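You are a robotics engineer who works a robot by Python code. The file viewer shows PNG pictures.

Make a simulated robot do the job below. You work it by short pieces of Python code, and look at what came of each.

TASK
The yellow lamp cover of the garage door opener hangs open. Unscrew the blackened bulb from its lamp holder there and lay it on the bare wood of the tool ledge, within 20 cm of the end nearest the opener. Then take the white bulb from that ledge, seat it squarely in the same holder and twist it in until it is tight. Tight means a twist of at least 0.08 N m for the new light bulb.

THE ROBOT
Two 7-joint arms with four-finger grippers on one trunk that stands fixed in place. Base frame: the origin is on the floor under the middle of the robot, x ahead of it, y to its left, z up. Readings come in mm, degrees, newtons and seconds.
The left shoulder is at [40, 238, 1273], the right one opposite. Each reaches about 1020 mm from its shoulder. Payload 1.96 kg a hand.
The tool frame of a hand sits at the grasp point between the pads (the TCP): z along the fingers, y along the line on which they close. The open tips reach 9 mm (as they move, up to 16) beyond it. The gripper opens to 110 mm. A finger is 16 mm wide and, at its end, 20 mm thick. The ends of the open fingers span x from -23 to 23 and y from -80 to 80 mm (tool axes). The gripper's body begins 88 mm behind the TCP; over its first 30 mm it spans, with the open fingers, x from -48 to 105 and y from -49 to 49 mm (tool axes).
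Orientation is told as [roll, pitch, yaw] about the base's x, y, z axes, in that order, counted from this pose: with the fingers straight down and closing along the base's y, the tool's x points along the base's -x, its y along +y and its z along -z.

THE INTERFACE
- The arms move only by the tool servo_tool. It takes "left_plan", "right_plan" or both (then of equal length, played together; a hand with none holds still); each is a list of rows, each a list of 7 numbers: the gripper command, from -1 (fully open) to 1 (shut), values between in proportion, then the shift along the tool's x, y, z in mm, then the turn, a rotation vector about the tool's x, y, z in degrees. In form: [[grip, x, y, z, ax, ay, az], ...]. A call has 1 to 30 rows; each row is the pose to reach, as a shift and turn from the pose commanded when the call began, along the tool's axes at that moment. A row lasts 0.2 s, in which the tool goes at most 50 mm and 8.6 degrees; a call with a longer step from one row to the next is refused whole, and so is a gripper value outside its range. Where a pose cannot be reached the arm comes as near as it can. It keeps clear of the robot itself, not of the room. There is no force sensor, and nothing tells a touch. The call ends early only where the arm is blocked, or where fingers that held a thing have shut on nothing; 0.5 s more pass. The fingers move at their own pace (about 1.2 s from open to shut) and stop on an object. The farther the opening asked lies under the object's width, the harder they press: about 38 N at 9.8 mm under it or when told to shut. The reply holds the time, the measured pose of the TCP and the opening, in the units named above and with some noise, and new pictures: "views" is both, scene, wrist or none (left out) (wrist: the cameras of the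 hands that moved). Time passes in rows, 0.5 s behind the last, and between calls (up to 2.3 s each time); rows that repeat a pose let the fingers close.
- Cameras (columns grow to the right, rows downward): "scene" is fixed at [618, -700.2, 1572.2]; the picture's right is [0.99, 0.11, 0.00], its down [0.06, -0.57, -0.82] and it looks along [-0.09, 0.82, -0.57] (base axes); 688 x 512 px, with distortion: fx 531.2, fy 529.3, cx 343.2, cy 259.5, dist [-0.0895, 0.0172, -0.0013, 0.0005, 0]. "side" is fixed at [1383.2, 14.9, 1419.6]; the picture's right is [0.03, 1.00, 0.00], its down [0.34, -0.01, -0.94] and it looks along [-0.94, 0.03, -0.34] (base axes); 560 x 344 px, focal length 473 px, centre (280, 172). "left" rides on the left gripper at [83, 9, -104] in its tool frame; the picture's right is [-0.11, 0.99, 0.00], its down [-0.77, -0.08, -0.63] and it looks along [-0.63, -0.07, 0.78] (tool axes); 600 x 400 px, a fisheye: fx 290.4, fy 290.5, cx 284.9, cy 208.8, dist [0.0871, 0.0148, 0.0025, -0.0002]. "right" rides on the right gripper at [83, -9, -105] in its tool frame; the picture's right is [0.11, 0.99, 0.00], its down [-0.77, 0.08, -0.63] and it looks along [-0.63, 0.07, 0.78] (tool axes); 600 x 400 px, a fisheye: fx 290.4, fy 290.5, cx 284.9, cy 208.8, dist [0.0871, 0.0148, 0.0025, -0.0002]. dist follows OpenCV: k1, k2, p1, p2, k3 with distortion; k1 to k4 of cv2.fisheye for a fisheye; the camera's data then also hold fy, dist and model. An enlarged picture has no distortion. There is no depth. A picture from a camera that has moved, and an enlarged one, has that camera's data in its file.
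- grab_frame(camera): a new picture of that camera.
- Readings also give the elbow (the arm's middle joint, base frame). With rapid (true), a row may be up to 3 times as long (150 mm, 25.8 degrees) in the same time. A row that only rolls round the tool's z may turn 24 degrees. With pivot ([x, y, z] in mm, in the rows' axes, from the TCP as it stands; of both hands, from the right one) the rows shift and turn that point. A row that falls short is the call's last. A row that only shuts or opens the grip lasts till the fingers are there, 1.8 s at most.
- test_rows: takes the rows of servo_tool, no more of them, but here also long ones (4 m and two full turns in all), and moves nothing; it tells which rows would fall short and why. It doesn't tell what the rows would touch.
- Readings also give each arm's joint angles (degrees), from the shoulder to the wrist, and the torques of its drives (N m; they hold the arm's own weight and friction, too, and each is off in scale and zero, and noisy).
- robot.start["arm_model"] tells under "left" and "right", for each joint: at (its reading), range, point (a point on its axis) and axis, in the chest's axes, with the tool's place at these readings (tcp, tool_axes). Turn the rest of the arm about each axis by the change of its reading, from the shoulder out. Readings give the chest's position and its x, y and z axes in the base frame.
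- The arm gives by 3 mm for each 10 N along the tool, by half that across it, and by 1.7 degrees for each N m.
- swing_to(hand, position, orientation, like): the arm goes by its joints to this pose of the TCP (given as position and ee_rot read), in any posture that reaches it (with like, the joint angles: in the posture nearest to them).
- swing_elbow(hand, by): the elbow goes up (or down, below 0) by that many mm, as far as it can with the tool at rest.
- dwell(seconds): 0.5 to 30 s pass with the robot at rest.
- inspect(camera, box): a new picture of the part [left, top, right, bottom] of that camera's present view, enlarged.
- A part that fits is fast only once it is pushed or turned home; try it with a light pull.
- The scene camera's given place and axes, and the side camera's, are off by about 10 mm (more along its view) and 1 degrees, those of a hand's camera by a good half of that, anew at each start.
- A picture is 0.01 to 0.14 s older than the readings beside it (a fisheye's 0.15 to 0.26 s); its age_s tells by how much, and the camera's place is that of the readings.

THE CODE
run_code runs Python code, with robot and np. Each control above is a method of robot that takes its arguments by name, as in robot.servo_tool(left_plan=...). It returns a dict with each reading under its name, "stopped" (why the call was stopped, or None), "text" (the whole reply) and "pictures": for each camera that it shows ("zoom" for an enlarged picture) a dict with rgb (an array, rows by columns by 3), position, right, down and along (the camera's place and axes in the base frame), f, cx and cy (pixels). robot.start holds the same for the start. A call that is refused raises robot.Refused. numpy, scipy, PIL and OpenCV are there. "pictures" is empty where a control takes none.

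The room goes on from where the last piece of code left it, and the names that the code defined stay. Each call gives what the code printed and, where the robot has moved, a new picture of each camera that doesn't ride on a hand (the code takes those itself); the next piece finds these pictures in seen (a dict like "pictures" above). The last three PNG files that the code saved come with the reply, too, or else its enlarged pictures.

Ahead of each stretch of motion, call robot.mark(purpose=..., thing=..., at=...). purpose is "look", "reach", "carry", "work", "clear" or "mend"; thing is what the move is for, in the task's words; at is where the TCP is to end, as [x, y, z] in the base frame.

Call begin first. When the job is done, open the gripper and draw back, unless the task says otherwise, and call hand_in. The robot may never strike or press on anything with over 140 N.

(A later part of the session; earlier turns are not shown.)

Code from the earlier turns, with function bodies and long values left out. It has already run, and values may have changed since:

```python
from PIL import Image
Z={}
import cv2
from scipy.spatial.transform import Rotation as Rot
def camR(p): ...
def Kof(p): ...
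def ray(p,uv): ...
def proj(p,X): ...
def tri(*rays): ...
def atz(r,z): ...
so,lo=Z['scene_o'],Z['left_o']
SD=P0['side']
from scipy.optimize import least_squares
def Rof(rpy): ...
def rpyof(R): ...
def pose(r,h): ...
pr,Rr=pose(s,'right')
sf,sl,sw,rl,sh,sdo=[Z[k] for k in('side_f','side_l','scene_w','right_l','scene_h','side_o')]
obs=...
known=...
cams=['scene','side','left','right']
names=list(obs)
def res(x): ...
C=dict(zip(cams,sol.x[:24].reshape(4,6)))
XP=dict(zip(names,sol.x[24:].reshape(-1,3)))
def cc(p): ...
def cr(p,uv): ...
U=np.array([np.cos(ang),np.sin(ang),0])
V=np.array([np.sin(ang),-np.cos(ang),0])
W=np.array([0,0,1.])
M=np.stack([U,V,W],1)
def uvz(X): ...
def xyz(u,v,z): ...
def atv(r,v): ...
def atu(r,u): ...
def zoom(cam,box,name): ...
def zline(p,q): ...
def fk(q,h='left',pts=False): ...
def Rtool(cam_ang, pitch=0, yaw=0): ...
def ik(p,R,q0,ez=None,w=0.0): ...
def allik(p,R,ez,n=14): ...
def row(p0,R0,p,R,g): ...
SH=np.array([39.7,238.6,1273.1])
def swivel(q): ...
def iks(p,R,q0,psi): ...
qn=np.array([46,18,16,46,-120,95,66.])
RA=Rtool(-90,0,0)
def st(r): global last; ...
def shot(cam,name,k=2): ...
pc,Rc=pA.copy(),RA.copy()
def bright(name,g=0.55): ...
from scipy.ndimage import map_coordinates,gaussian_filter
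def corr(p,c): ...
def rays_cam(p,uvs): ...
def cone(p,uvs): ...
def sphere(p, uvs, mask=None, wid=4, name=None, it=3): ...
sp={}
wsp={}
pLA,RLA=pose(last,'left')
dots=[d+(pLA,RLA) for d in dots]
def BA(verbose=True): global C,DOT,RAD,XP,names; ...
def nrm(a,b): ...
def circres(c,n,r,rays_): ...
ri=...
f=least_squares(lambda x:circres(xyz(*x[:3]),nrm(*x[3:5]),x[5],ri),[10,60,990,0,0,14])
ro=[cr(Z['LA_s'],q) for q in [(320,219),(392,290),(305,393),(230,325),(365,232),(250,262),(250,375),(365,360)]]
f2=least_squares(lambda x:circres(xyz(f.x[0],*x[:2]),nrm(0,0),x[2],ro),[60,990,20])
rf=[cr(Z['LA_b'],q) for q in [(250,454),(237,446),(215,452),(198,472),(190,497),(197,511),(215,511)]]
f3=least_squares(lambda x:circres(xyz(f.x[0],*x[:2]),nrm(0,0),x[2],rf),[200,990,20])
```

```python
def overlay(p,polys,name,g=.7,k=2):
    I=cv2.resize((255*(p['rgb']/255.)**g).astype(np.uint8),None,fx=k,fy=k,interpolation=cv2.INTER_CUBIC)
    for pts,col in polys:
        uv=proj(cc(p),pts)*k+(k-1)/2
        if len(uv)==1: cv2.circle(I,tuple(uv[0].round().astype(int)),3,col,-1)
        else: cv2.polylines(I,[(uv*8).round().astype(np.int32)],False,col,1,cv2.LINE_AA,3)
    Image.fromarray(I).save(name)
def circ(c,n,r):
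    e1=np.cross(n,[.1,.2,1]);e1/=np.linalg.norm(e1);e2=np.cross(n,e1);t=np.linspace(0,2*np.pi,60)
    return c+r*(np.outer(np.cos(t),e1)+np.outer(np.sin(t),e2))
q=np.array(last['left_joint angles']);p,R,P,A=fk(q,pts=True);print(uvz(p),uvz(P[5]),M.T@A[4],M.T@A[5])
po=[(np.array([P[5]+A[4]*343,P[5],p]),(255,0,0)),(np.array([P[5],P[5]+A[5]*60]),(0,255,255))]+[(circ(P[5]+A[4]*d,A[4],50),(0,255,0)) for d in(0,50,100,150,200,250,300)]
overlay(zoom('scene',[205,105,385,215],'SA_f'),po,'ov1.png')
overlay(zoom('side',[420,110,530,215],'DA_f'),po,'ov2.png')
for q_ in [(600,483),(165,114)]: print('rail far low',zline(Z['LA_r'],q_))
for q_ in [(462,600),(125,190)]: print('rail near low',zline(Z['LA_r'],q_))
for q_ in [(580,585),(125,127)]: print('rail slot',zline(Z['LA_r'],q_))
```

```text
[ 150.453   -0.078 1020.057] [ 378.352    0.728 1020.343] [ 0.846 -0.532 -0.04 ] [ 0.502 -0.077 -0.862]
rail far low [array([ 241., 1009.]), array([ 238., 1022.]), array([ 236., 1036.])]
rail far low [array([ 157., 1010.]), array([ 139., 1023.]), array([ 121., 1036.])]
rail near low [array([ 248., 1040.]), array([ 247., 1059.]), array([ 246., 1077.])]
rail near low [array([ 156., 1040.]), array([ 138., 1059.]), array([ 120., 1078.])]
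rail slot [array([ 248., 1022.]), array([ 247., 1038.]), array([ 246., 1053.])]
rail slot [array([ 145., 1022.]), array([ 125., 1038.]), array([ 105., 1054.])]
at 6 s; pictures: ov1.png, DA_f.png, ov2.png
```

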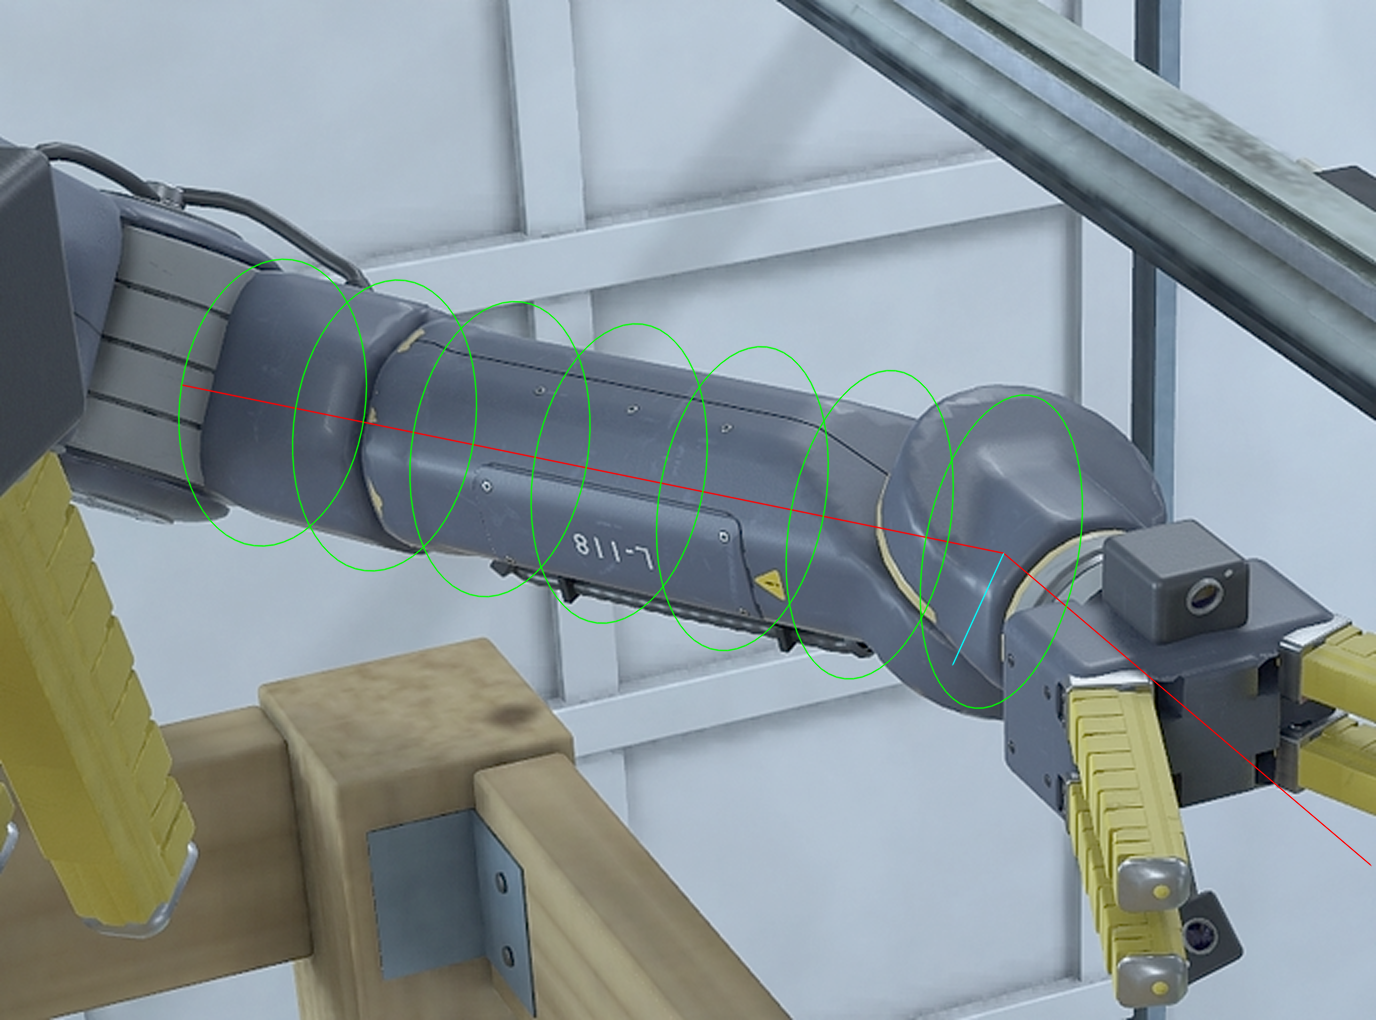

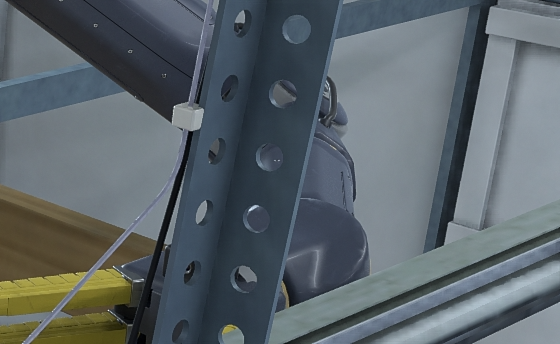

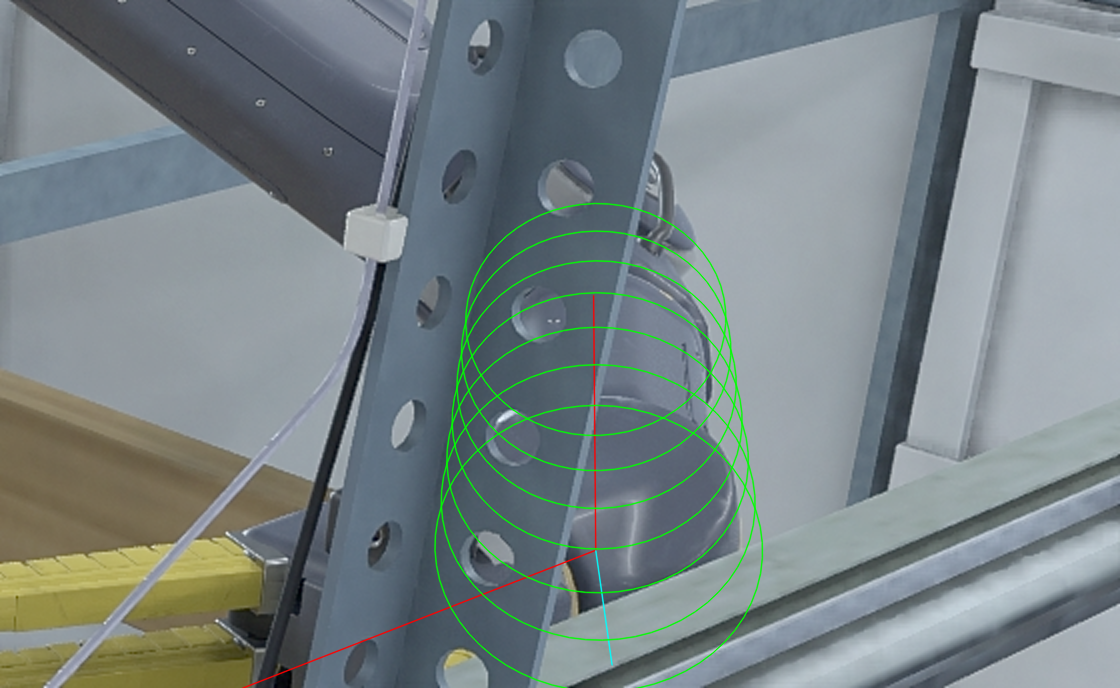

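```python
BOX={'rail':([-90,108,1051],[2500,152,1115]),'railing':([-270,-180,800],[600,-98,903]),'post':([510,-192,0],[602,-100,923]),'endrail':([520,-1500,800],[600,-190,903]),
'opener':([-320,0,900],[5,240,1075]),'ledge':([-1300,-362,885],[-265,-99,918]),'lip':([-520,-118,885],[-265,-99,944]),'bigpost':([-615,-188,0],[-517,-100,2000]),
'w1':([0,18,845],[96,27,946]),'w2':([0,90,845],[96,100,946]),'w3':([0,171,845],[96,182,945]),'w4':([0,240,845],[96,248,944]),'cb':([0,18,840],[96,248,855]),'hanger':([-130,-35,1020],[-40,80,1600])}
def dbox(X,b):
    lo_,hi=np.array(b[0]),np.array(b[1]);d=np.maximum(lo_-X,X-hi);return np.linalg.norm(np.maximum(d,0),axis=1)+np.minimum(d.max(1),0)
def handpts(op):
    pts=[]
    for z in np.linspace(-88,14,18):
        yi=21.6+(op/2-21.6)*(z+88)/88;t=25-5.5*(z+88)/102
        for sy in(-1,1):
            for x in np.linspace(-23,23,5):
                for y in(yi,yi+t/2,yi+t): pts.append([x,sy*y,z])
    for z in(-88,-110,-135):
        for x,y in[(-30,-49),(-30,49),(30,49),(30,-49),(-48,-18),(-48,18),(105,-8),(105,26),(70,-8),(70,26),(88,-8),(88,26)]: pts.append([x,y,z])
    return np.array(pts)
def clear(q,op,lim=45):
    p,R,P,A=fk(q,pts=True)
    parts={'fore':(np.linspace(P[5]+A[4]*30,P[5]+A[4]*343,40),np.linspace(41,48,40)),'wrist':(P[5][None],57),'elb':(P[3][None],65),'upper':(np.linspace(SH,SH-A[2]*442,30),55),'hand':(p+handpts(op)@R.T,0)}
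    out={}
    for k,(X,r_) in parts.items():
        for b in BOX:
            d=(dbox(uvz(X),BOX[b])-r_).min()
            if d<lim: out[k+'-'+b]=int(round(d))
    return out
def jac(q):
    p,R,P,A=fk(q,pts=True);return p,R,np.vstack([np.cross(A,p-P).T/1000,A.T])
def dls(q,p1,R1):
    q=q.copy()
    for _ in range(6):
        p,R,J=jac(q);e=np.r_[(p1-p)/1000,Rot.from_matrix(R1@R.T).as_rotvec()]
        q+=np.degrees(J.T@np.linalg.solve(J@J.T+1e-5*np.eye(6),e))
    return q
from scipy.interpolate import PchipInterpolator
from scipy.spatial.transform import RotationSpline
def gof(op): return float(np.clip(1-2*op/110.3,-1,1))
def path(wps,step=35,astep=7,ease=True,n=None):
    # wps: list of (p,R,opening), the first is the present commanded pose
    d=[max(np.linalg.norm(b[0]-a[0])/step,np.degrees(Rot.from_matrix(a[1].T@b[1]).magnitude())/astep,.3) for a,b in zip(wps,wps[1:])]
    T=np.r_[0,np.cumsum(d)];n=n or int(np.ceil(T[-1]+(2 if ease else 0)))
    w=np.ones(n)
    if ease and n>=4: w[0]=w[-1]=.3;w[1]=w[-2]=.7
    t=np.minimum(np.cumsum(w)/w.sum()*T[-1],T[-1])
    Pp=PchipInterpolator(T,np.array([uvz(x[0]) for x in wps]))(t);G=np.interp(t,T,[x[2] for x in wps])
    RR=RotationSpline(T,Rot.from_matrix(np.array([x[1] for x in wps])))(t).as_matrix()
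    return [(xyz(*a),b,c) for a,b,c in zip(Pp,RR,G)]
def sim(pa,q=None,every=1,lim=45):
    q=np.array(last['left_joint angles']) if q is None else q
    for i,(p,R,op) in enumerate(pa):
        q=dls(q,p,R)
        if i%every==0 or i==len(pa)-1: print(i,uvz(p).round(0),q.round(0),'psi',round(swivel(q)),'ez',round(fk(q,pts=True)[2][3][2]),clear(q,op,lim))
    return q
opc=110.3
pa=path([(pc,Rc,opc),(xyz(130,55,978),RA,80),(xyz(122,150,972),RA,60),(xyz(115,208,988),RA,60)])
q1=sim(pa);sim(path([pa[-1],(xyz(61,210,990),RA,60)]),q1)
for psi in(20,30,40,50,60):
    q,e=iks(xyz(61,210,990),RA,qn,psi);print(psi,q.round(0),fk(q,pts=True)[2][3][2].round(),clear(q,56))
```

```text
0 [ 147.    7. 1012.] [ 14.  54. -23. 102. -48.  39.  84.] psi 68 ez 1019 {'fore-post': 33, 'elb-post': 42, 'hand-rail': 29}
1 [139.  23. 995.] [ 16.  52. -24.  97. -49.  42.  81.] psi 66 ez 1008 {'fore-railing': 40, 'fore-post': 19, 'wrist-rail': 45, 'elb-post': 25, 'elb-endrail': 44, 'hand-rail': 35, 'hand-w2': 39}
2 [131.  49. 979.] [ 19.  49. -25.  90. -50.  46.  78.] psi 64 ez 1000 {'fore-railing': 29, 'fore-post': 9, 'fore-endrail': 34, 'wrist-rail': 36, 'elb-railing': 33, 'elb-post': 12, 'elb-endrail': 32, 'upper-post': 30, 'hand-rail': 43, 'hand-w1': 27, 'hand-w2': 23}
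3 [127.  79. 975.] [ 23.  47. -26.  84. -51.  51.  76.] psi 62 ez 1001 {'fore-railing': 29, 'fore-post': 9, 'fore-endrail': 36, 'wrist-rail': 24, 'elb-railing': 33, 'elb-post': 13, 'elb-endrail': 34, 'upper-railing': 43, 'upper-post': 22, 'upper-endrail': 42, 'hand-rail': 30, 'hand-w1': 18, 'hand-w2': 26, 'hand-w3': 38}
4 [125. 112. 973.] [ 28.  46. -28.  76. -52.  56.  73.] psi 61 ez 1005 {'fore-rail': 38, 'fore-railing': 33, 'fore-post': 13, 'wrist-rail': 21, 'elb-railing': 37, 'elb-post': 17, 'elb-endrail': 41, 'upper-railing': 43, 'upper-post': 23, 'upper-endrail': 44, 'hand-rail': 30, 'hand-w1': 33, 'hand-w2': 21, 'hand-w3': 16}
5 [122. 145. 972.] [ 33.  44. -29.  67. -53.  62.  69.] psi 59 ez 1013 {'fore-rail': 35, 'fore-railing': 39, 'fore-post': 19, 'wrist-rail': 22, 'elb-railing': 45, 'elb-post': 25, 'upper-post': 28, 'hand-rail': 31, 'hand-w2': 13, 'hand-w3': 13}
6 [119. 177. 976.] [ 39.  42. -31.  58. -55.  68.  66.] psi 57 ez 1025 {'fore-rail': 25, 'fore-post': 32, 'wrist-rail': 22, 'elb-post': 37, 'upper-post': 39, 'hand-rail': 28, 'hand-w2': 29, 'hand-w3': 28, 'hand-w4': 18}
7 [116. 199. 984.] [ 43.  40. -33.  51. -56.  72.  64.] psi 56 ez 1038 {'fore-rail': 14, 'wrist-rail': 25, 'hand-rail': 34, 'hand-w3': 18, 'hand-w4': 18}
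8 [115. 208. 988.] [ 45.  40. -33.  48. -57.  73.  63.] psi 56 ez 1045 {'fore-rail': 8, 'wrist-rail': 27, 'hand-rail': 34, 'hand-w3': 21, 'hand-w4': 22}
0 [107. 208. 988.] [ 46.  39. -34.  48. -57.  73.  63.] psi 55 ez 1045 {'fore-rail': 8, 'wrist-rail': 27, 'hand-rail': 34, 'hand-w3': 20, 'hand-w4': 21}
1 [ 88. 209. 989.] [ 47.  37. -34.  47. -58.  72.  63.] psi 54 ez 1045 {'fore-rail': 7, 'wrist-rail': 27, 'hand-rail': 33, 'hand-w3': 21, 'hand-w4': 22}
2 [ 69. 210. 990.] [ 48.  35. -35.  45. -58.  71.  64.] psi 53 ez 1047 {'fore-rail': 6, 'wrist-rail': 27, 'hand-rail': 32, 'hand-w3': 22, 'hand-w4': 23}
3 [ 61. 210. 990.] [ 49.  35. -35.  44. -58.  71.  64.] psi 53 ez 1047 {'fore-rail': 5, 'wrist-rail': 27, 'hand-rail': 32, 'hand-opener': 42, 'hand-w3': 22, 'hand-w4': 23}
20 [ 45.  24.  -2.  44. -97.  85.  67.] 1011.0 {'fore-rail': 21, 'fore-railing': 29, 'wrist-rail': 27, 'elb-railing': 43, 'upper-railing': 31, 'hand-rail': 32, 'hand-opener': 42, 'hand-w3': 22, 'hand-w4': 23}
30 [ 45.  28. -12.  44. -85.  80.  67.] 1019.0 {'fore-rail': 18, 'fore-railing': 39, 'wrist-rail': 27, 'upper-railing': 41, 'hand-rail': 32, 'hand-opener': 42, 'hand-w3': 22, 'hand-w4': 23}
40 [ 47.  31. -22.  44. -74.  76.  66.] 1030.0 {'fore-rail': 14, 'wrist-rail': 27, 'hand-rail': 32, 'hand-opener': 42, 'hand-w3': 22, 'hand-w4': 23}
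50 [ 48.  34. -32.  44. -62.  72.  64.] 1043.0 {'fore-rail': 7, 'wrist-rail': 27, 'hand-rail': 32, 'hand-opener': 42, 'hand-w3': 22, 'hand-w4': 23}
60 [ 51.  36. -43.  44. -50.  69.  61.] 1058.0 {'fore-rail': 0, 'wrist-rail': 27, 'hand-rail': 32, 'hand-opener': 42, 'hand-w3': 22, 'hand-w4': 23}
at 6 s; pictures: none, as the robot has not moved
```

```python
def go(pa,test=True,**kw):
    global pc,Rc,opc
    rows=[row(pc,Rc,p,R,gof(op)) for p,R,op in pa]
    if test:
        t=robot.test_rows(left_plan=rows)
        if 'fall short' in t['text'] and 'no row' not in t['text'].lower(): print('NOT MOVED',t['text']);return None
    r=robot.servo_tool(left_plan=rows,**kw)
    p,R=st(r)
    if r['stopped']: pc,Rc=p,R;print(r['text'])
    else: pc,Rc=pa[-1][0].copy(),pa[-1][1].copy()
    opc=pa[-1][2]
    return r
Rp4=Rtool(-90,4)
pa=path([(pc,Rc,opc),(xyz(112,75,998),Rp4,64)],step=25)
q1=sim(pa,lim=30)
print(robot.test_rows(left_plan=[row(pc,Rc,p,R,gof(op)) for p,R,op in pa])['text'])
r=go(pa)
shot('left','LB');
```

```text
0 [ 147.    6. 1018.] [ 14.  55. -22. 103. -48.  38.  84.] psi 68 ez 1021 {'hand-rail': 26}
1 [ 140.   19. 1014.] [ 16.  53. -23. 100. -48.  40.  83.] psi 67 ez 1014 {'fore-post': 27, 'hand-rail': 21}
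2 [ 131.   38. 1009.] [ 18.  50. -24.  95. -49.  43.  81.] psi 64 ez 1005 {'fore-post': 16, 'wrist-rail': 29, 'elb-post': 18, 'hand-rail': 19}
3 [ 121.   56. 1004.] [ 21.  48. -24.  90. -49.  47.  78.] psi 62 ez 998 {'fore-railing': 27, 'fore-post': 7, 'wrist-rail': 22, 'elb-railing': 30, 'elb-post': 10, 'elb-endrail': 30, 'upper-post': 22, 'hand-rail': 22}
4 [ 115.   69. 1000.] [ 23.  46. -25.  86. -49.  49.  76.] psi 60 ez 994 {'fore-railing': 22, 'fore-post': 2, 'fore-endrail': 28, 'wrist-rail': 20, 'elb-railing': 26, 'elb-post': 6, 'elb-endrail': 26, 'upper-post': 14, 'hand-rail': 23}
5 [112.  75. 998.] [ 24.  46. -25.  85. -50.  50.  75.] psi 59 ez 992 {'fore-railing': 20, 'fore-post': 0, 'fore-endrail': 27, 'wrist-rail': 19, 'elb-railing': 24, 'elb-post': 4, 'elb-endrail': 25, 'upper-post': 12, 'hand-rail': 19}
every row is in reach
t 7.2 stop None uvz [110.8  73.9 997.6] z [-0.997 -0.     0.071] x [-0.071  0.002 -0.997] open 64.5
  q [ 23.5  45.3 -24.3  84.7 -50.2  50.1  75.4] psi 58.9 elbow [ 572. -179.  990.] tau [19.37, 14.48, 12.39, 7.54, 1.05, 0.1, 0.02]
at 7 s; pictures: scene, side, LB.png
```

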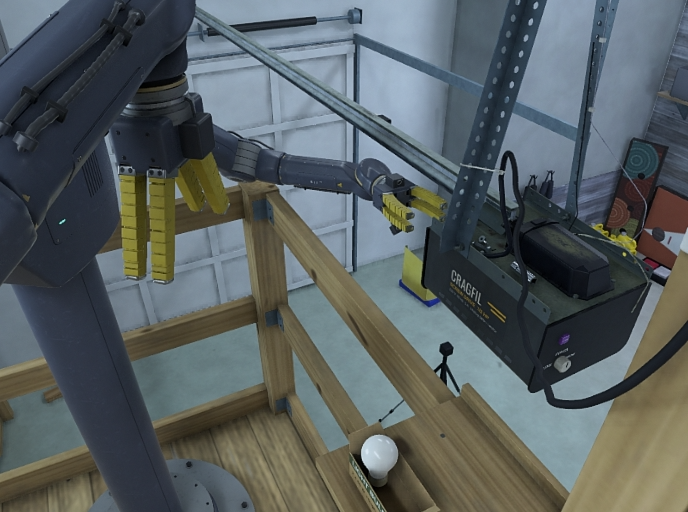

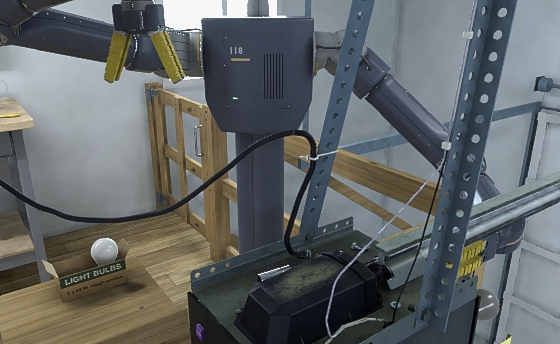

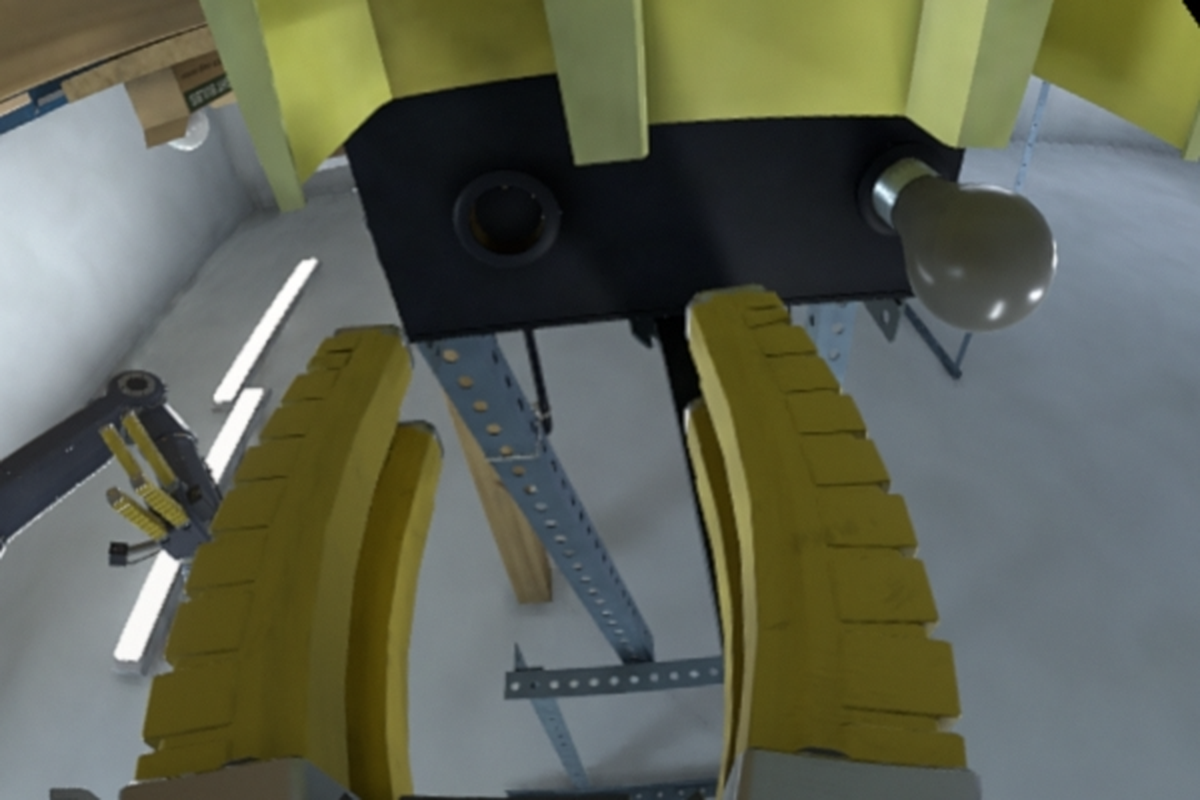

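```python
q=np.array(last['left_joint angles']);p,R,P,A=fk(q,pts=True)
po=[(np.array([P[5]+A[4]*343,P[5],p]),(255,0,0)),(np.array([P[3]-A[3]*50,P[3]+A[3]*50]),(0,255,255))]+[(circ(P[3]+A[3]*d,A[3],50),(0,255,0)) for d in(-45,45)]+[(np.array([xyz(510,-192,923),xyz(602,-192,923),xyz(602,-100,923),xyz(510,-100,923),xyz(510,-192,923)]),(255,255,0))]
overlay(zoom('scene',[200,110,320,215],'SB_e'),po,'SB_e.png')
zoom('scene',[345,140,465,245],'SB_h');bright('SB_h',.7)
zoom('right',[480,165,600,295],'RB_h');
```

```text
at 7 s; pictures: SB_e.png, SB_h.png, RB_h.png
```

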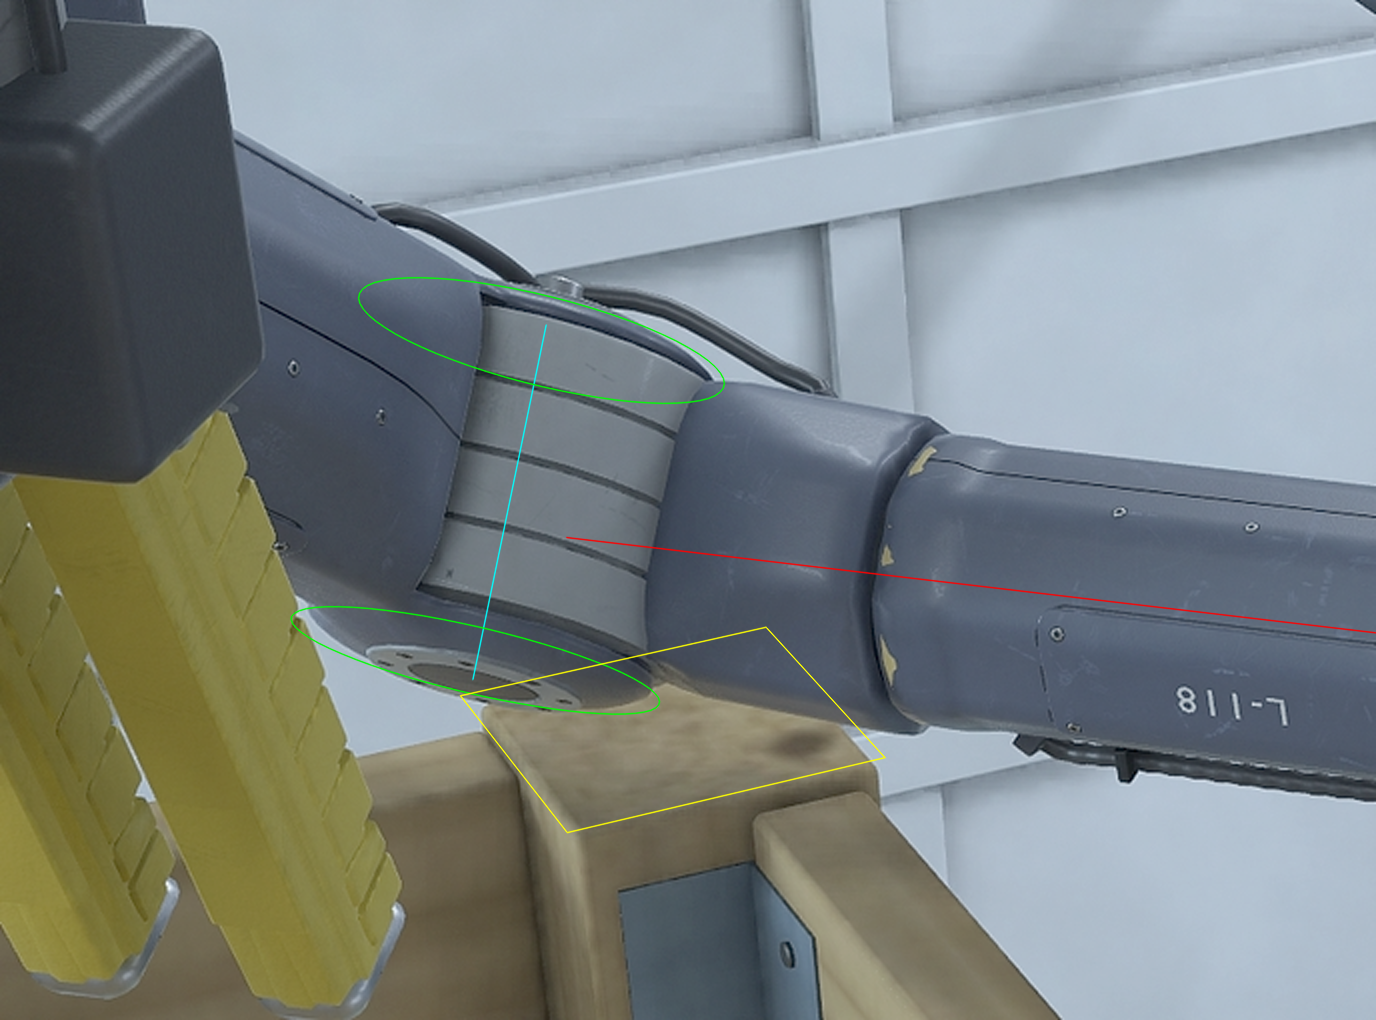

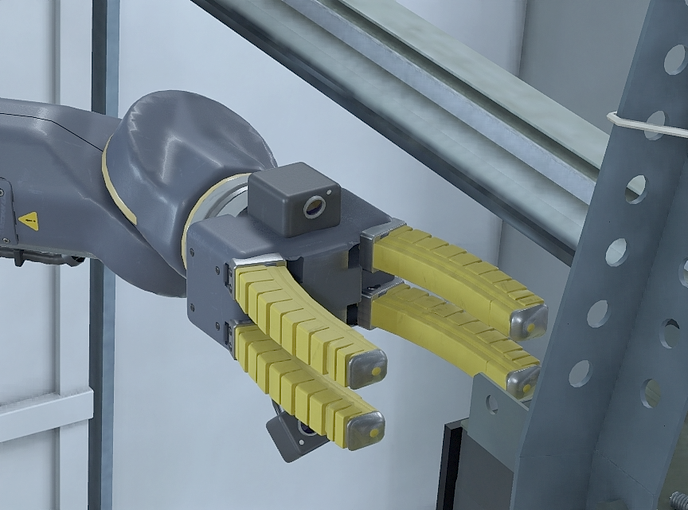

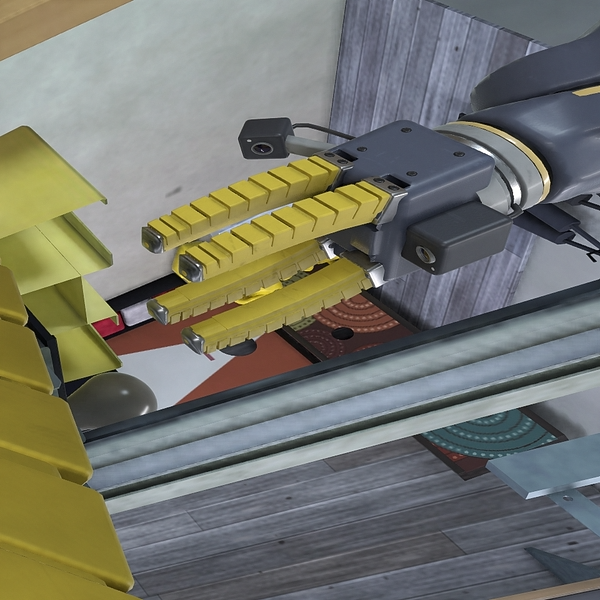

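```python
zoom('left',[420,62,535,172],'LB_b');bright('LB_b')
zoom('left',[125,35,335,180],'LB_s');bright('LB_s')
zoom('left',[440,20,600,100],'LB_c');bright('LB_c')
```

```text
at 7 s; pictures: LB_b.png, LB_s.png, LB_c.png
```

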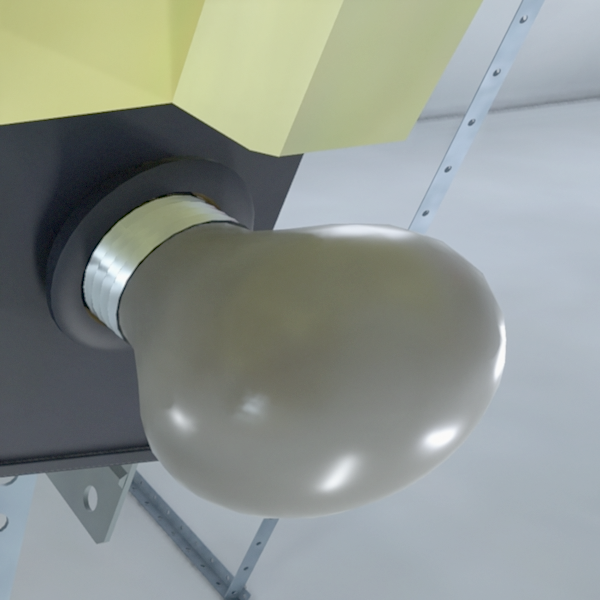

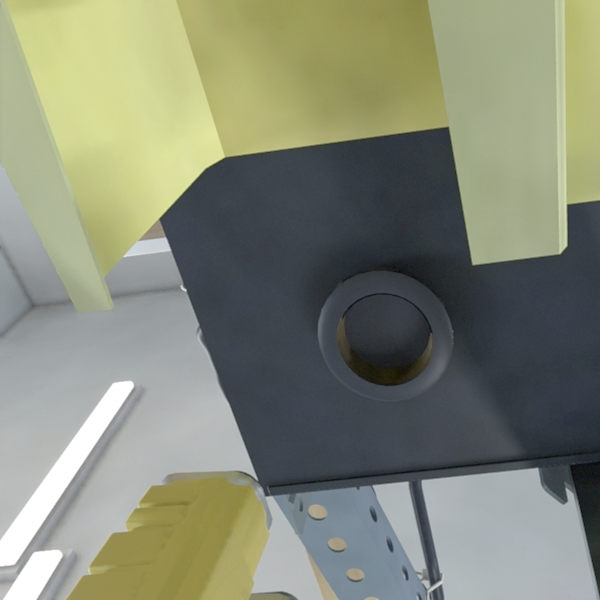

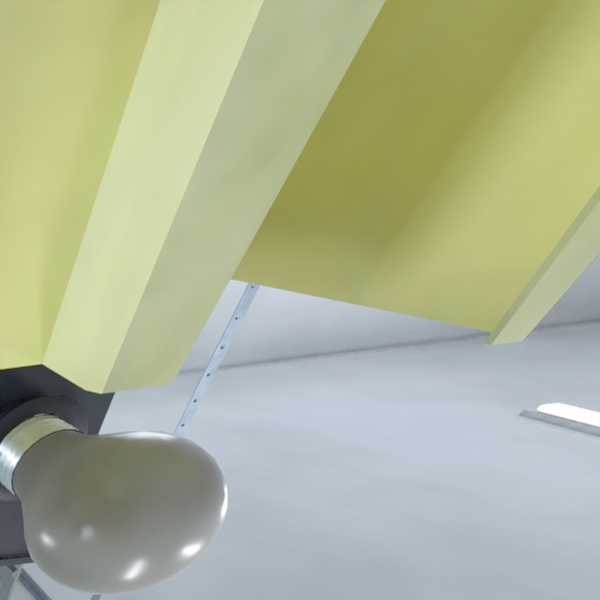

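```python
zoom('left',[424,66,480,122],'LB_b2');bright('LB_b2')
zoom('left',[220,78,286,140],'LB_s2');bright('LB_s2')
zoom('left',[40,195,120,290],'LB_rh');
```

```text
at 7 s; pictures: LB_b2.png, LB_s2.png, LB_rh.png
```

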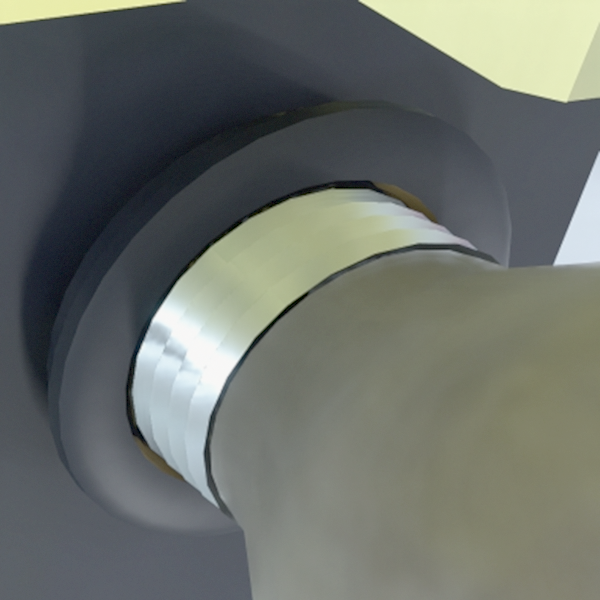

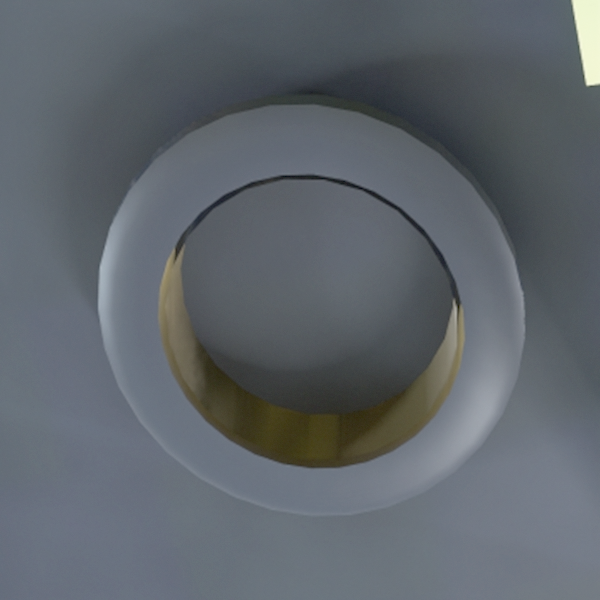

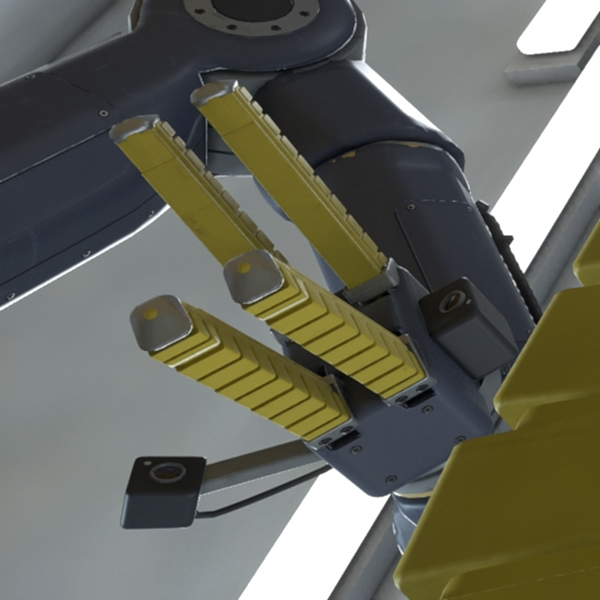

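```python
sp['LB']=(Z['LB_b'],)+sphere(Z['LB_b'],[(400,227),(480,272),(506,345),(470,432),(400,491),(300,517),(200,494),(160,463)])
print(sp['LB'][1:])
obs['ob']=[(v[0],v[1]) for k,v in sp.items() if k!='right']
sp.pop('right');wside=wsp.pop('side')
obs['fh']+=[(Z['LB_b'],(91,498))]
obs['lip1']+=[(Z['LB_s'],(113,309))];obs['lip1a']+=[(Z['LB_s'],(77,312))]
obs['lip2']=[(Z['LA_b'],(144,417)),(Z['LB_s'],(562,254))]
obs['lip2a']=[(Z['LA_b'],(110,421)),(Z['LB_s'],(473,265))]
obs['lip3']+=[(Z['LB_b'],(409,139))]
obs['lip3a']=[(Z['LA_b'],(336,388)),(Z['LB_b'],(279,156))]
obs['lip4']+=[(Z['LB_c'],(521,341))];obs['lip4a']+=[(Z['LB_c'],(493,344))]
obs['ftn']=[(Z['LA_s'],(112,537)),(so,(121,123)),(lo,(383,270)),(Z['LB_s'],(266,495))]
obs.pop('bx1')
dots+=[(Z['LB_rh'],(151,314),1,1,pr,Rr),(Z['LB_rh'],(242,268),-1,1,pr,Rr)]
BA()
ri=[cr(Z['LA_s2'],q) for q in [(305,169),(370,188),(421,290),(385,395),(270,463),(190,430),(152,345),(200,222)]]+[cr(Z['LB_s2'],q) for q in [(305,174),(410,222),(464,330),(425,420),(320,468),(205,418),(159,300),(205,210)]]+[cr(Z['left_b'],q) for q in [(227,371),(255,418),(248,390),(234,400)]]
f=least_squares(lambda x:circres(xyz(*x[:3]),nrm(*x[3:5]),x[5],ri),[10,60,990,0,0,14]);print('empty',f.x,f.fun.round(1))
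mouth=[(Z['LA_b2'],q) for q in [(315,193),(278,199),(205,238),(145,305),(108,395),(125,442),(160,458)]]+[(Z['LB_b2'],q) for q in [(430,212),(375,181),(300,190),(215,241),(150,320),(127,395),(145,455),(175,478)]]
ri=[cr(*a) for a in mouth]
f2=least_squares(lambda x:circres(xyz(*x[:3]),nrm(0,0),f.x[5],ri),[10,205,990]);print('far',f2.x,f2.fun.round(1))
neck=[(Z['LA_b2'],q) for q in [(395,217),(320,243),(250,298),(212,360),(200,420),(222,465)]]+[(Z['LB_b2'],q) for q in [(490,258),(430,246),(370,259),(300,296),(240,362),(208,440),(218,502)]]
ri=[cr(*a) for a in neck]
f3=least_squares(lambda x:circres(xyz(*x[:3]),nrm(0,0),x[3],ri),[20,205,990,13]);print('neck',f3.x,f3.fun.round(1))
print('post',[(uvz(t[0]),t[1]) for t in [tri(cr(sh,(401,316)),cr(SD,(486,198)))]])
```

```text
(array([305.032, 376.29 ]), np.float64(0.11166101668040221), np.int64(51), np.float64(0.34494426195374794))
{'scene': array([-6.18 , -6.591,  9.231, -0.283, -0.598,  0.135]), 'side': array([-2.534,  1.976, -3.357, -0.087,  0.529,  0.027]), 'left': array([ 2.959, -0.971, -2.74 , -0.222,  0.043,  0.303]), 'right': array([-3.543,  5.268, -0.059,  0.013,  0.379,  0.862])} [14.88  71.206  8.992] 23.35298771259938 [('c1scene', 4.3), ('c1right', 1.8), ('c2left', 1.7), ('fhleft', 1.8), ('lip4left', 2.0), ('lip4left', 2.9), ('lip4aleft', 1.9), ('lip4aleft', 2.4), ('ftnleft', 2.3), ('dt', 2.6), ('radwbscene', 1.6), ('priorscene', 2.2), ('priorleft', 1.6), ('priorright', 3.3)]
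h1 [-297.7    2.1 1068.2]
h2 [-275.6    1.9 1068.2]
h3 [-250.5    1.9 1068.2]
h4 [-206.     2.2 1068.2]
h6 [ -72.1    2.8 1068.2]
h7 [ -46.8    3.3 1068.2]
h8 [ -23.     3.6 1068.5]
nail [-322.  -179.5  918.8]
wb [-340.6 -300.2  981.4]
c1 [-265.7 -362.3  913.8]
c2 [-272.9 -100.2  942.8]
btn [-317.5   40.8 1009.3]
ob [ 63.5 209.5 990.4]
bx2 [-428.3 -272.8  969.2]
fh [ -21.6  234.  1072. ]
fh2 [ -46.8  234.4 1071.7]
lip1 [ 94.5  26.1 944.9]
lip1a [ 94.7  20.4 944.9]
lip2 [ 93.7  99.9 944.9]
lip3 [ 94.6 182.6 943.9]
lip4 [ 93.1 247.  943.6]
lip4a [ 94.2 240.9 943.3]
ftf [   5.6  235.1 1042.8]
lip2a [ 95.5  85.8 944.5]
lip3a [ 94.9 168.9 944.1]
ftn [  -1.4    1.1 1049.3]
empty [ 11.034  56.482 991.584  -2.367   1.307  13.99 ] [-0.  -0.1 -0.4 -0.6  0.2  0.2  0.4 -0.1  0.3  0.3  0.6 -0.1  0.2 -0.2 -0.4 -0.3  0.  -0.3  0.3  0.1]
far [ 10.914 209.723 990.716] [ 0.4  0.5  0.6  0.3  0.6  0.2 -0.2 -0.  -0.2 -0.4 -0.7 -0.6 -0.4 -0.   0.2]
neck [ 23.954 210.153 990.997  12.905] [ 0.5  0.6  0.9  0.5  0.2  0.   0.1 -0.4 -0.6 -0.5 -0.7 -0.5  0. ]
post [(array([592.442, -99.809, 921.276]), [1.1, 1.1])]
at 7 s; pictures: none, as the robot has not moved
```

```python
pLB,RLB=pose(last,'left')
FY0,FZ0,FA,FL=33.8,-87.5,np.radians(21.2),103.5
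def finger(k,n=20):
    s_=np.linspace(0,1,200);a=FA-np.radians(k)*s_
    y=FY0+np.cumsum(np.sin(a))*FL/200;z=FZ0+np.cumsum(np.cos(a))*FL/200;t=(25-5.5*s_)/2
    i=np.linspace(0,196,n).astype(int)
    return np.stack([y-t*np.cos(a),z+t*np.sin(a)],1)[i],np.stack([y+t*np.cos(a),z-t*np.sin(a)],1)[i],np.array([y[-1],z[-1]])
def ontool(p,uv,x,pp=None,RR=None):
    pp=pLB if pp is None else pp;RR=RLB if RR is None else RR
    o,d=cr(p,uv);o=RR.T@(o-pp);d=RR.T@d;return o+d*(x-o[0])/d[0]
print('dots',[ontool(Z['SB_h'],q,x) for q,x in [((376,371),-14.9),((376,433),14.9),((531,329),-14.9),((526,389),14.9)]])
for nm,pts in {'outer+':[(780,294),(815,345),(862,420),(900,500),(932,590),(960,700),(966,765)],'inner+':[(696,300),(715,380),(740,480),(752,580),(757,700)],'outer-':[(334,335),(285,400),(240,470),(190,560),(150,690),(137,775)],'inner-':[(398,340),(360,420),(335,500),(315,600),(308,740)]}.items():
    print(nm,[ontool(Z['LB'],np.array(q)/2-.25,23)[1:].round(1).tolist() for q in pts])
for nm,pts in {'outer+':[(908,310),(938,430),(957,580),(972,720)],'inner+':[(820,308),(800,460),(775,630)],'outer-':[(208,385),(175,500),(135,720)],'inner-':[(275,368),(280,520),(298,740)]}.items():
    print('open',nm,[ontool(Z['LA'],np.array(q)/2-.25,23,pLA,RLA)[1:].round(1).tolist() for q in pts])
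for k in(0,28,32,40,46): i_,o_,tp=finger(k,8);print(k,tp,i_.round(1).tolist(),o_.round(1).tolist())
```

```text
dots [array([-14.9  , -39.89 ,  15.885]), array([ 14.9  , -39.757,  17.021]), array([-14.9  ,  40.072,  18.144]), array([14.9  , 39.679, 17.78 ])]
outer+ [[54.5, 7.6], [55.1, -14.1], [55.5, -37.3], [54.4, -55.3], [52.5, -70.7], [49.9, -85.4], [47.6, -92.5]]
inner+ [[35.1, 7.6], [33.1, -22.8], [31.9, -48.0], [29.7, -65.6], [27.0, -81.5]]
outer- [[-50.3, 9.5], [-53.1, -15.8], [-54.3, -36.7], [-54.6, -57.5], [-50.4, -80.1], [-46.7, -91.6]]
inner- [[-32.1, 3.2], [-32.9, -25.1], [-31.5, -45.7], [-28.9, -64.9], [-24.0, -84.7]]
open outer+ [[78.4, -3.1], [65.2, -41.0], [54.3, -68.7], [48.2, -86.4]]
open inner+ [[59.0, -0.0], [40.0, -44.4], [29.1, -71.8]]
open outer- [[-79.0, -5.7], [-66.2, -42.8], [-51.5, -83.2]]
open inner- [[-62.0, -2.3], [-41.2, -48.7], [-26.4, -83.4]]
0 [71.228  8.996] [[22.3, -82.5], [27.9, -69.1], [33.5, -55.8], [39.1, -42.4], [44.7, -29.0], [50.3, -15.6], [55.9, -2.3], [61.5, 11.1]] [[45.6, -91.5], [50.5, -77.9], [55.4, -64.2], [60.3, -50.6], [65.2, -36.9], [70.0, -23.3], [74.9, -9.6], [79.8, 4.0]]
28 [46.642 14.155] [[22.3, -82.5], [27.2, -69.7], [31.1, -56.7], [34.2, -43.3], [36.3, -29.7], [37.5, -16.0], [37.8, -2.3], [37.1, 11.5]] [[45.6, -91.5], [50.3, -76.9], [54.0, -62.1], [56.6, -47.0], [58.1, -31.8], [58.7, -16.6], [58.1, -1.4], [56.6, 13.7]]
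32 [43.058 14.226] [[22.3, -82.5], [27.1, -69.8], [30.8, -56.8], [33.5, -43.5], [35.2, -30.0], [35.8, -16.3], [35.3, -2.7], [33.7, 10.9]] [[45.6, -91.5], [50.3, -76.8], [53.7, -61.8], [56.0, -46.5], [57.0, -31.2], [56.9, -15.9], [55.5, -0.6], [53.0, 14.5]]
40 [35.923 13.868] [[22.3, -82.5], [26.9, -70.0], [30.2, -57.1], [32.2, -43.9], [32.9, -30.5], [32.3, -17.1], [30.4, -3.8], [27.1, 9.3]] [[45.6, -91.5], [50.2, -76.5], [53.3, -61.2], [54.8, -45.6], [54.8, -30.0], [53.3, -14.6], [50.2, 0.7], [45.7, 15.5]]
46 [30.636 13.165] [[22.3, -82.5], [26.7, -70.2], [29.7, -57.4], [31.2, -44.3], [31.2, -31.0], [29.7, -17.8], [26.8, -4.9], [22.3, 7.8]] [[45.6, -91.5], [50.1, -76.3], [52.9, -60.7], [53.9, -45.0], [53.0, -29.2], [50.5, -13.7], [46.2, 1.3], [40.2, 15.8]]
at 7 s; pictures: none, as the robot has not moved
```

```python
print('side low',zline(sdo,(560,88)),'left low',zline(Z['left_r'],(30,368)),'LA',zline(Z['LA_r'],(462,600)),zline(Z['LA_r'],(600,483)),'sc',zline(Z['SB_h'],(400,153)))
BOX['post']=([510,-190,0],[598,-100,919])
for k in('w2','w3','w4'): BOX.pop(k)
BOX.update({'w2':([0,98,845],[96,100,945]),'l2':([93,86,845],[96,100,945]),'w3':([0,169,845],[96,171,944.2]),'l3':([93,169,845],[95.5,182.6,944.1]),'w4':([0,245,845],[95,247.5,943.8]),'l4':([92.5,240.9,845],[95,247.5,943.6])})
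def kof(op): return float(np.interp(op,[30,44,64.5,110.3],[56,47,35.5,0]))
def handpts(op):
    i_,o_,tp=finger(kof(op),60);o_=o_-[1.0,0];pts=[]
    for sy in(-1,1):
        for x in(-23,-19,-15,-7,7,15,19,23):
            for w in(0,.5,.8,1):
                e=i_*(1-w)+o_*w;pts+=[[x,sy*y,z+3*(z+88)/102] for y,z in e]
    for z in(-88,-105,-125):
        for x,y in[(-30,-49),(-30,49),(30,49),(30,-49),(-48,-18),(-48,18),(105,-8),(105,26),(70,-8),(70,26),(88,-8),(88,26)]: pts.append([x,y,z])
    return np.array(pts)
pa=path([(pc,Rc,opc),(xyz(113,140,996),Rtool(-86,4),opc),(xyz(110,207,991),Rtool(-76,4),opc)],step=25)
q1=sim(pa,lim=25)
for psi in(25,30,35):
    q,e=iks(pa[-1][0],pa[-1][1],q1,psi);print(psi,q.round(0),fk(q,pts=True)[2][3][2].round(),clear(q,64,35))
```

```text
side low [array([ 537., 1002.]), array([ 496., 1018.]), array([ 454., 1034.])] left low [array([ 160., 1065.]), array([ 160., 1053.]), array([ 160., 1041.])] LA [array([ 250., 1039.]), array([ 248., 1058.]), array([ 247., 1077.])] [array([ 242., 1009.]), array([ 239., 1022.]), array([ 237., 1035.])] sc [array([ 183., 1064.]), array([ 205., 1051.]), array([ 227., 1038.])]
0 [112.  82. 998.] [ 24.  45. -24.  83. -50.  51.  75.] psi 59 ez 992 {'fore-railing': 20, 'fore-post': 4, 'wrist-rail': 17, 'elb-railing': 24, 'elb-post': 8, 'upper-post': 15, 'hand-rail': 14}
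1 [113.  97. 998.] [ 26.  44. -25.  80. -51.  54.  73.] psi 58 ez 995 {'fore-railing': 22, 'fore-post': 6, 'wrist-rail': 13, 'elb-post': 11, 'upper-post': 16, 'hand-rail': 11}
2 [113. 119. 997.] [ 29.  43. -26.  75. -52.  58.  70.] psi 57 ez 999 {'fore-post': 10, 'wrist-rail': 13, 'elb-post': 15, 'upper-post': 19, 'hand-rail': 12}
3 [113. 141. 996.] [ 33.  42. -26.  69. -53.  62.  66.] psi 56 ez 1005 {'fore-post': 16, 'wrist-rail': 14, 'elb-post': 21, 'upper-post': 23, 'hand-rail': 13}
4 [113. 163. 995.] [ 36.  41. -27.  62. -54.  66.  60.] psi 54 ez 1012 {'fore-post': 22, 'wrist-rail': 16, 'hand-rail': 17}
5 [112. 185. 993.] [ 40.  39. -28.  55. -56.  71.  53.] psi 53 ez 1021 {'wrist-rail': 24, 'hand-rail': 21, 'hand-w3': 24, 'hand-l3': 24}
6 [110. 200. 992.] [ 43.  38. -29.  49. -57.  75.  48.] psi 52 ez 1030 {'fore-rail': 23, 'hand-w3': 17, 'hand-l3': 17}
7 [110. 207. 991.] [ 44.  37. -29.  46. -58.  76.  46.] psi 51 ez 1034 {'fore-rail': 21, 'hand-w3': 14, 'hand-l3': 14}
25 [ 42.  28.  -3.  46. -89.  87.  50.] 1003.0 {'fore-rail': 34, 'fore-railing': 22, 'upper-railing': 24, 'hand-w3': 14, 'hand-l3': 14, 'hand-w4': 33, 'hand-l4': 33}
30 [ 42.  30.  -8.  46. -83.  85.  49.] 1008.0 {'fore-rail': 32, 'fore-railing': 27, 'upper-railing': 30, 'hand-w3': 14, 'hand-l3': 14, 'hand-w4': 33, 'hand-l4': 33}
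35 [ 42.  32. -12.  46. -77.  83.  49.] 1013.0 {'fore-rail': 30, 'fore-railing': 34, 'hand-w3': 14, 'hand-l3': 14, 'hand-w4': 33, 'hand-l4': 33}
at 7 s; pictures: none, as the robot has not moved
```

```python
BOX['rail']=([-90,111,1053],[2500,155,1115])
pa=path([(pc,Rc,opc),(xyz(113,140,994),Rtool(-88,4),opc),(xyz(110,207,991),Rtool(-76,4),opc)],step=25)
r=go(pa)
shot('left','LC');
zoom('left',[210,100,370,260],'LC_b');bright('LC_b')
zoom('side',[460,235,560,344],'DC_h');
```

```text
t 9.4 stop None uvz [110.7 205.5 990.6] z [-0.998  0.     0.068] x [-0.066  0.243 -0.968] open 64.5
  q [ 44.4  37.4 -29.9  46.3 -57.2  76.   45.7] psi 52.2 elbow [ 466. -110. 1035.] tau [27.51, 11.21, 9.34, 7.81, 1.6, 0.38, -0.02]
at 9 s; pictures: scene, side, LC.png, LC_b.png, DC_h.png
```

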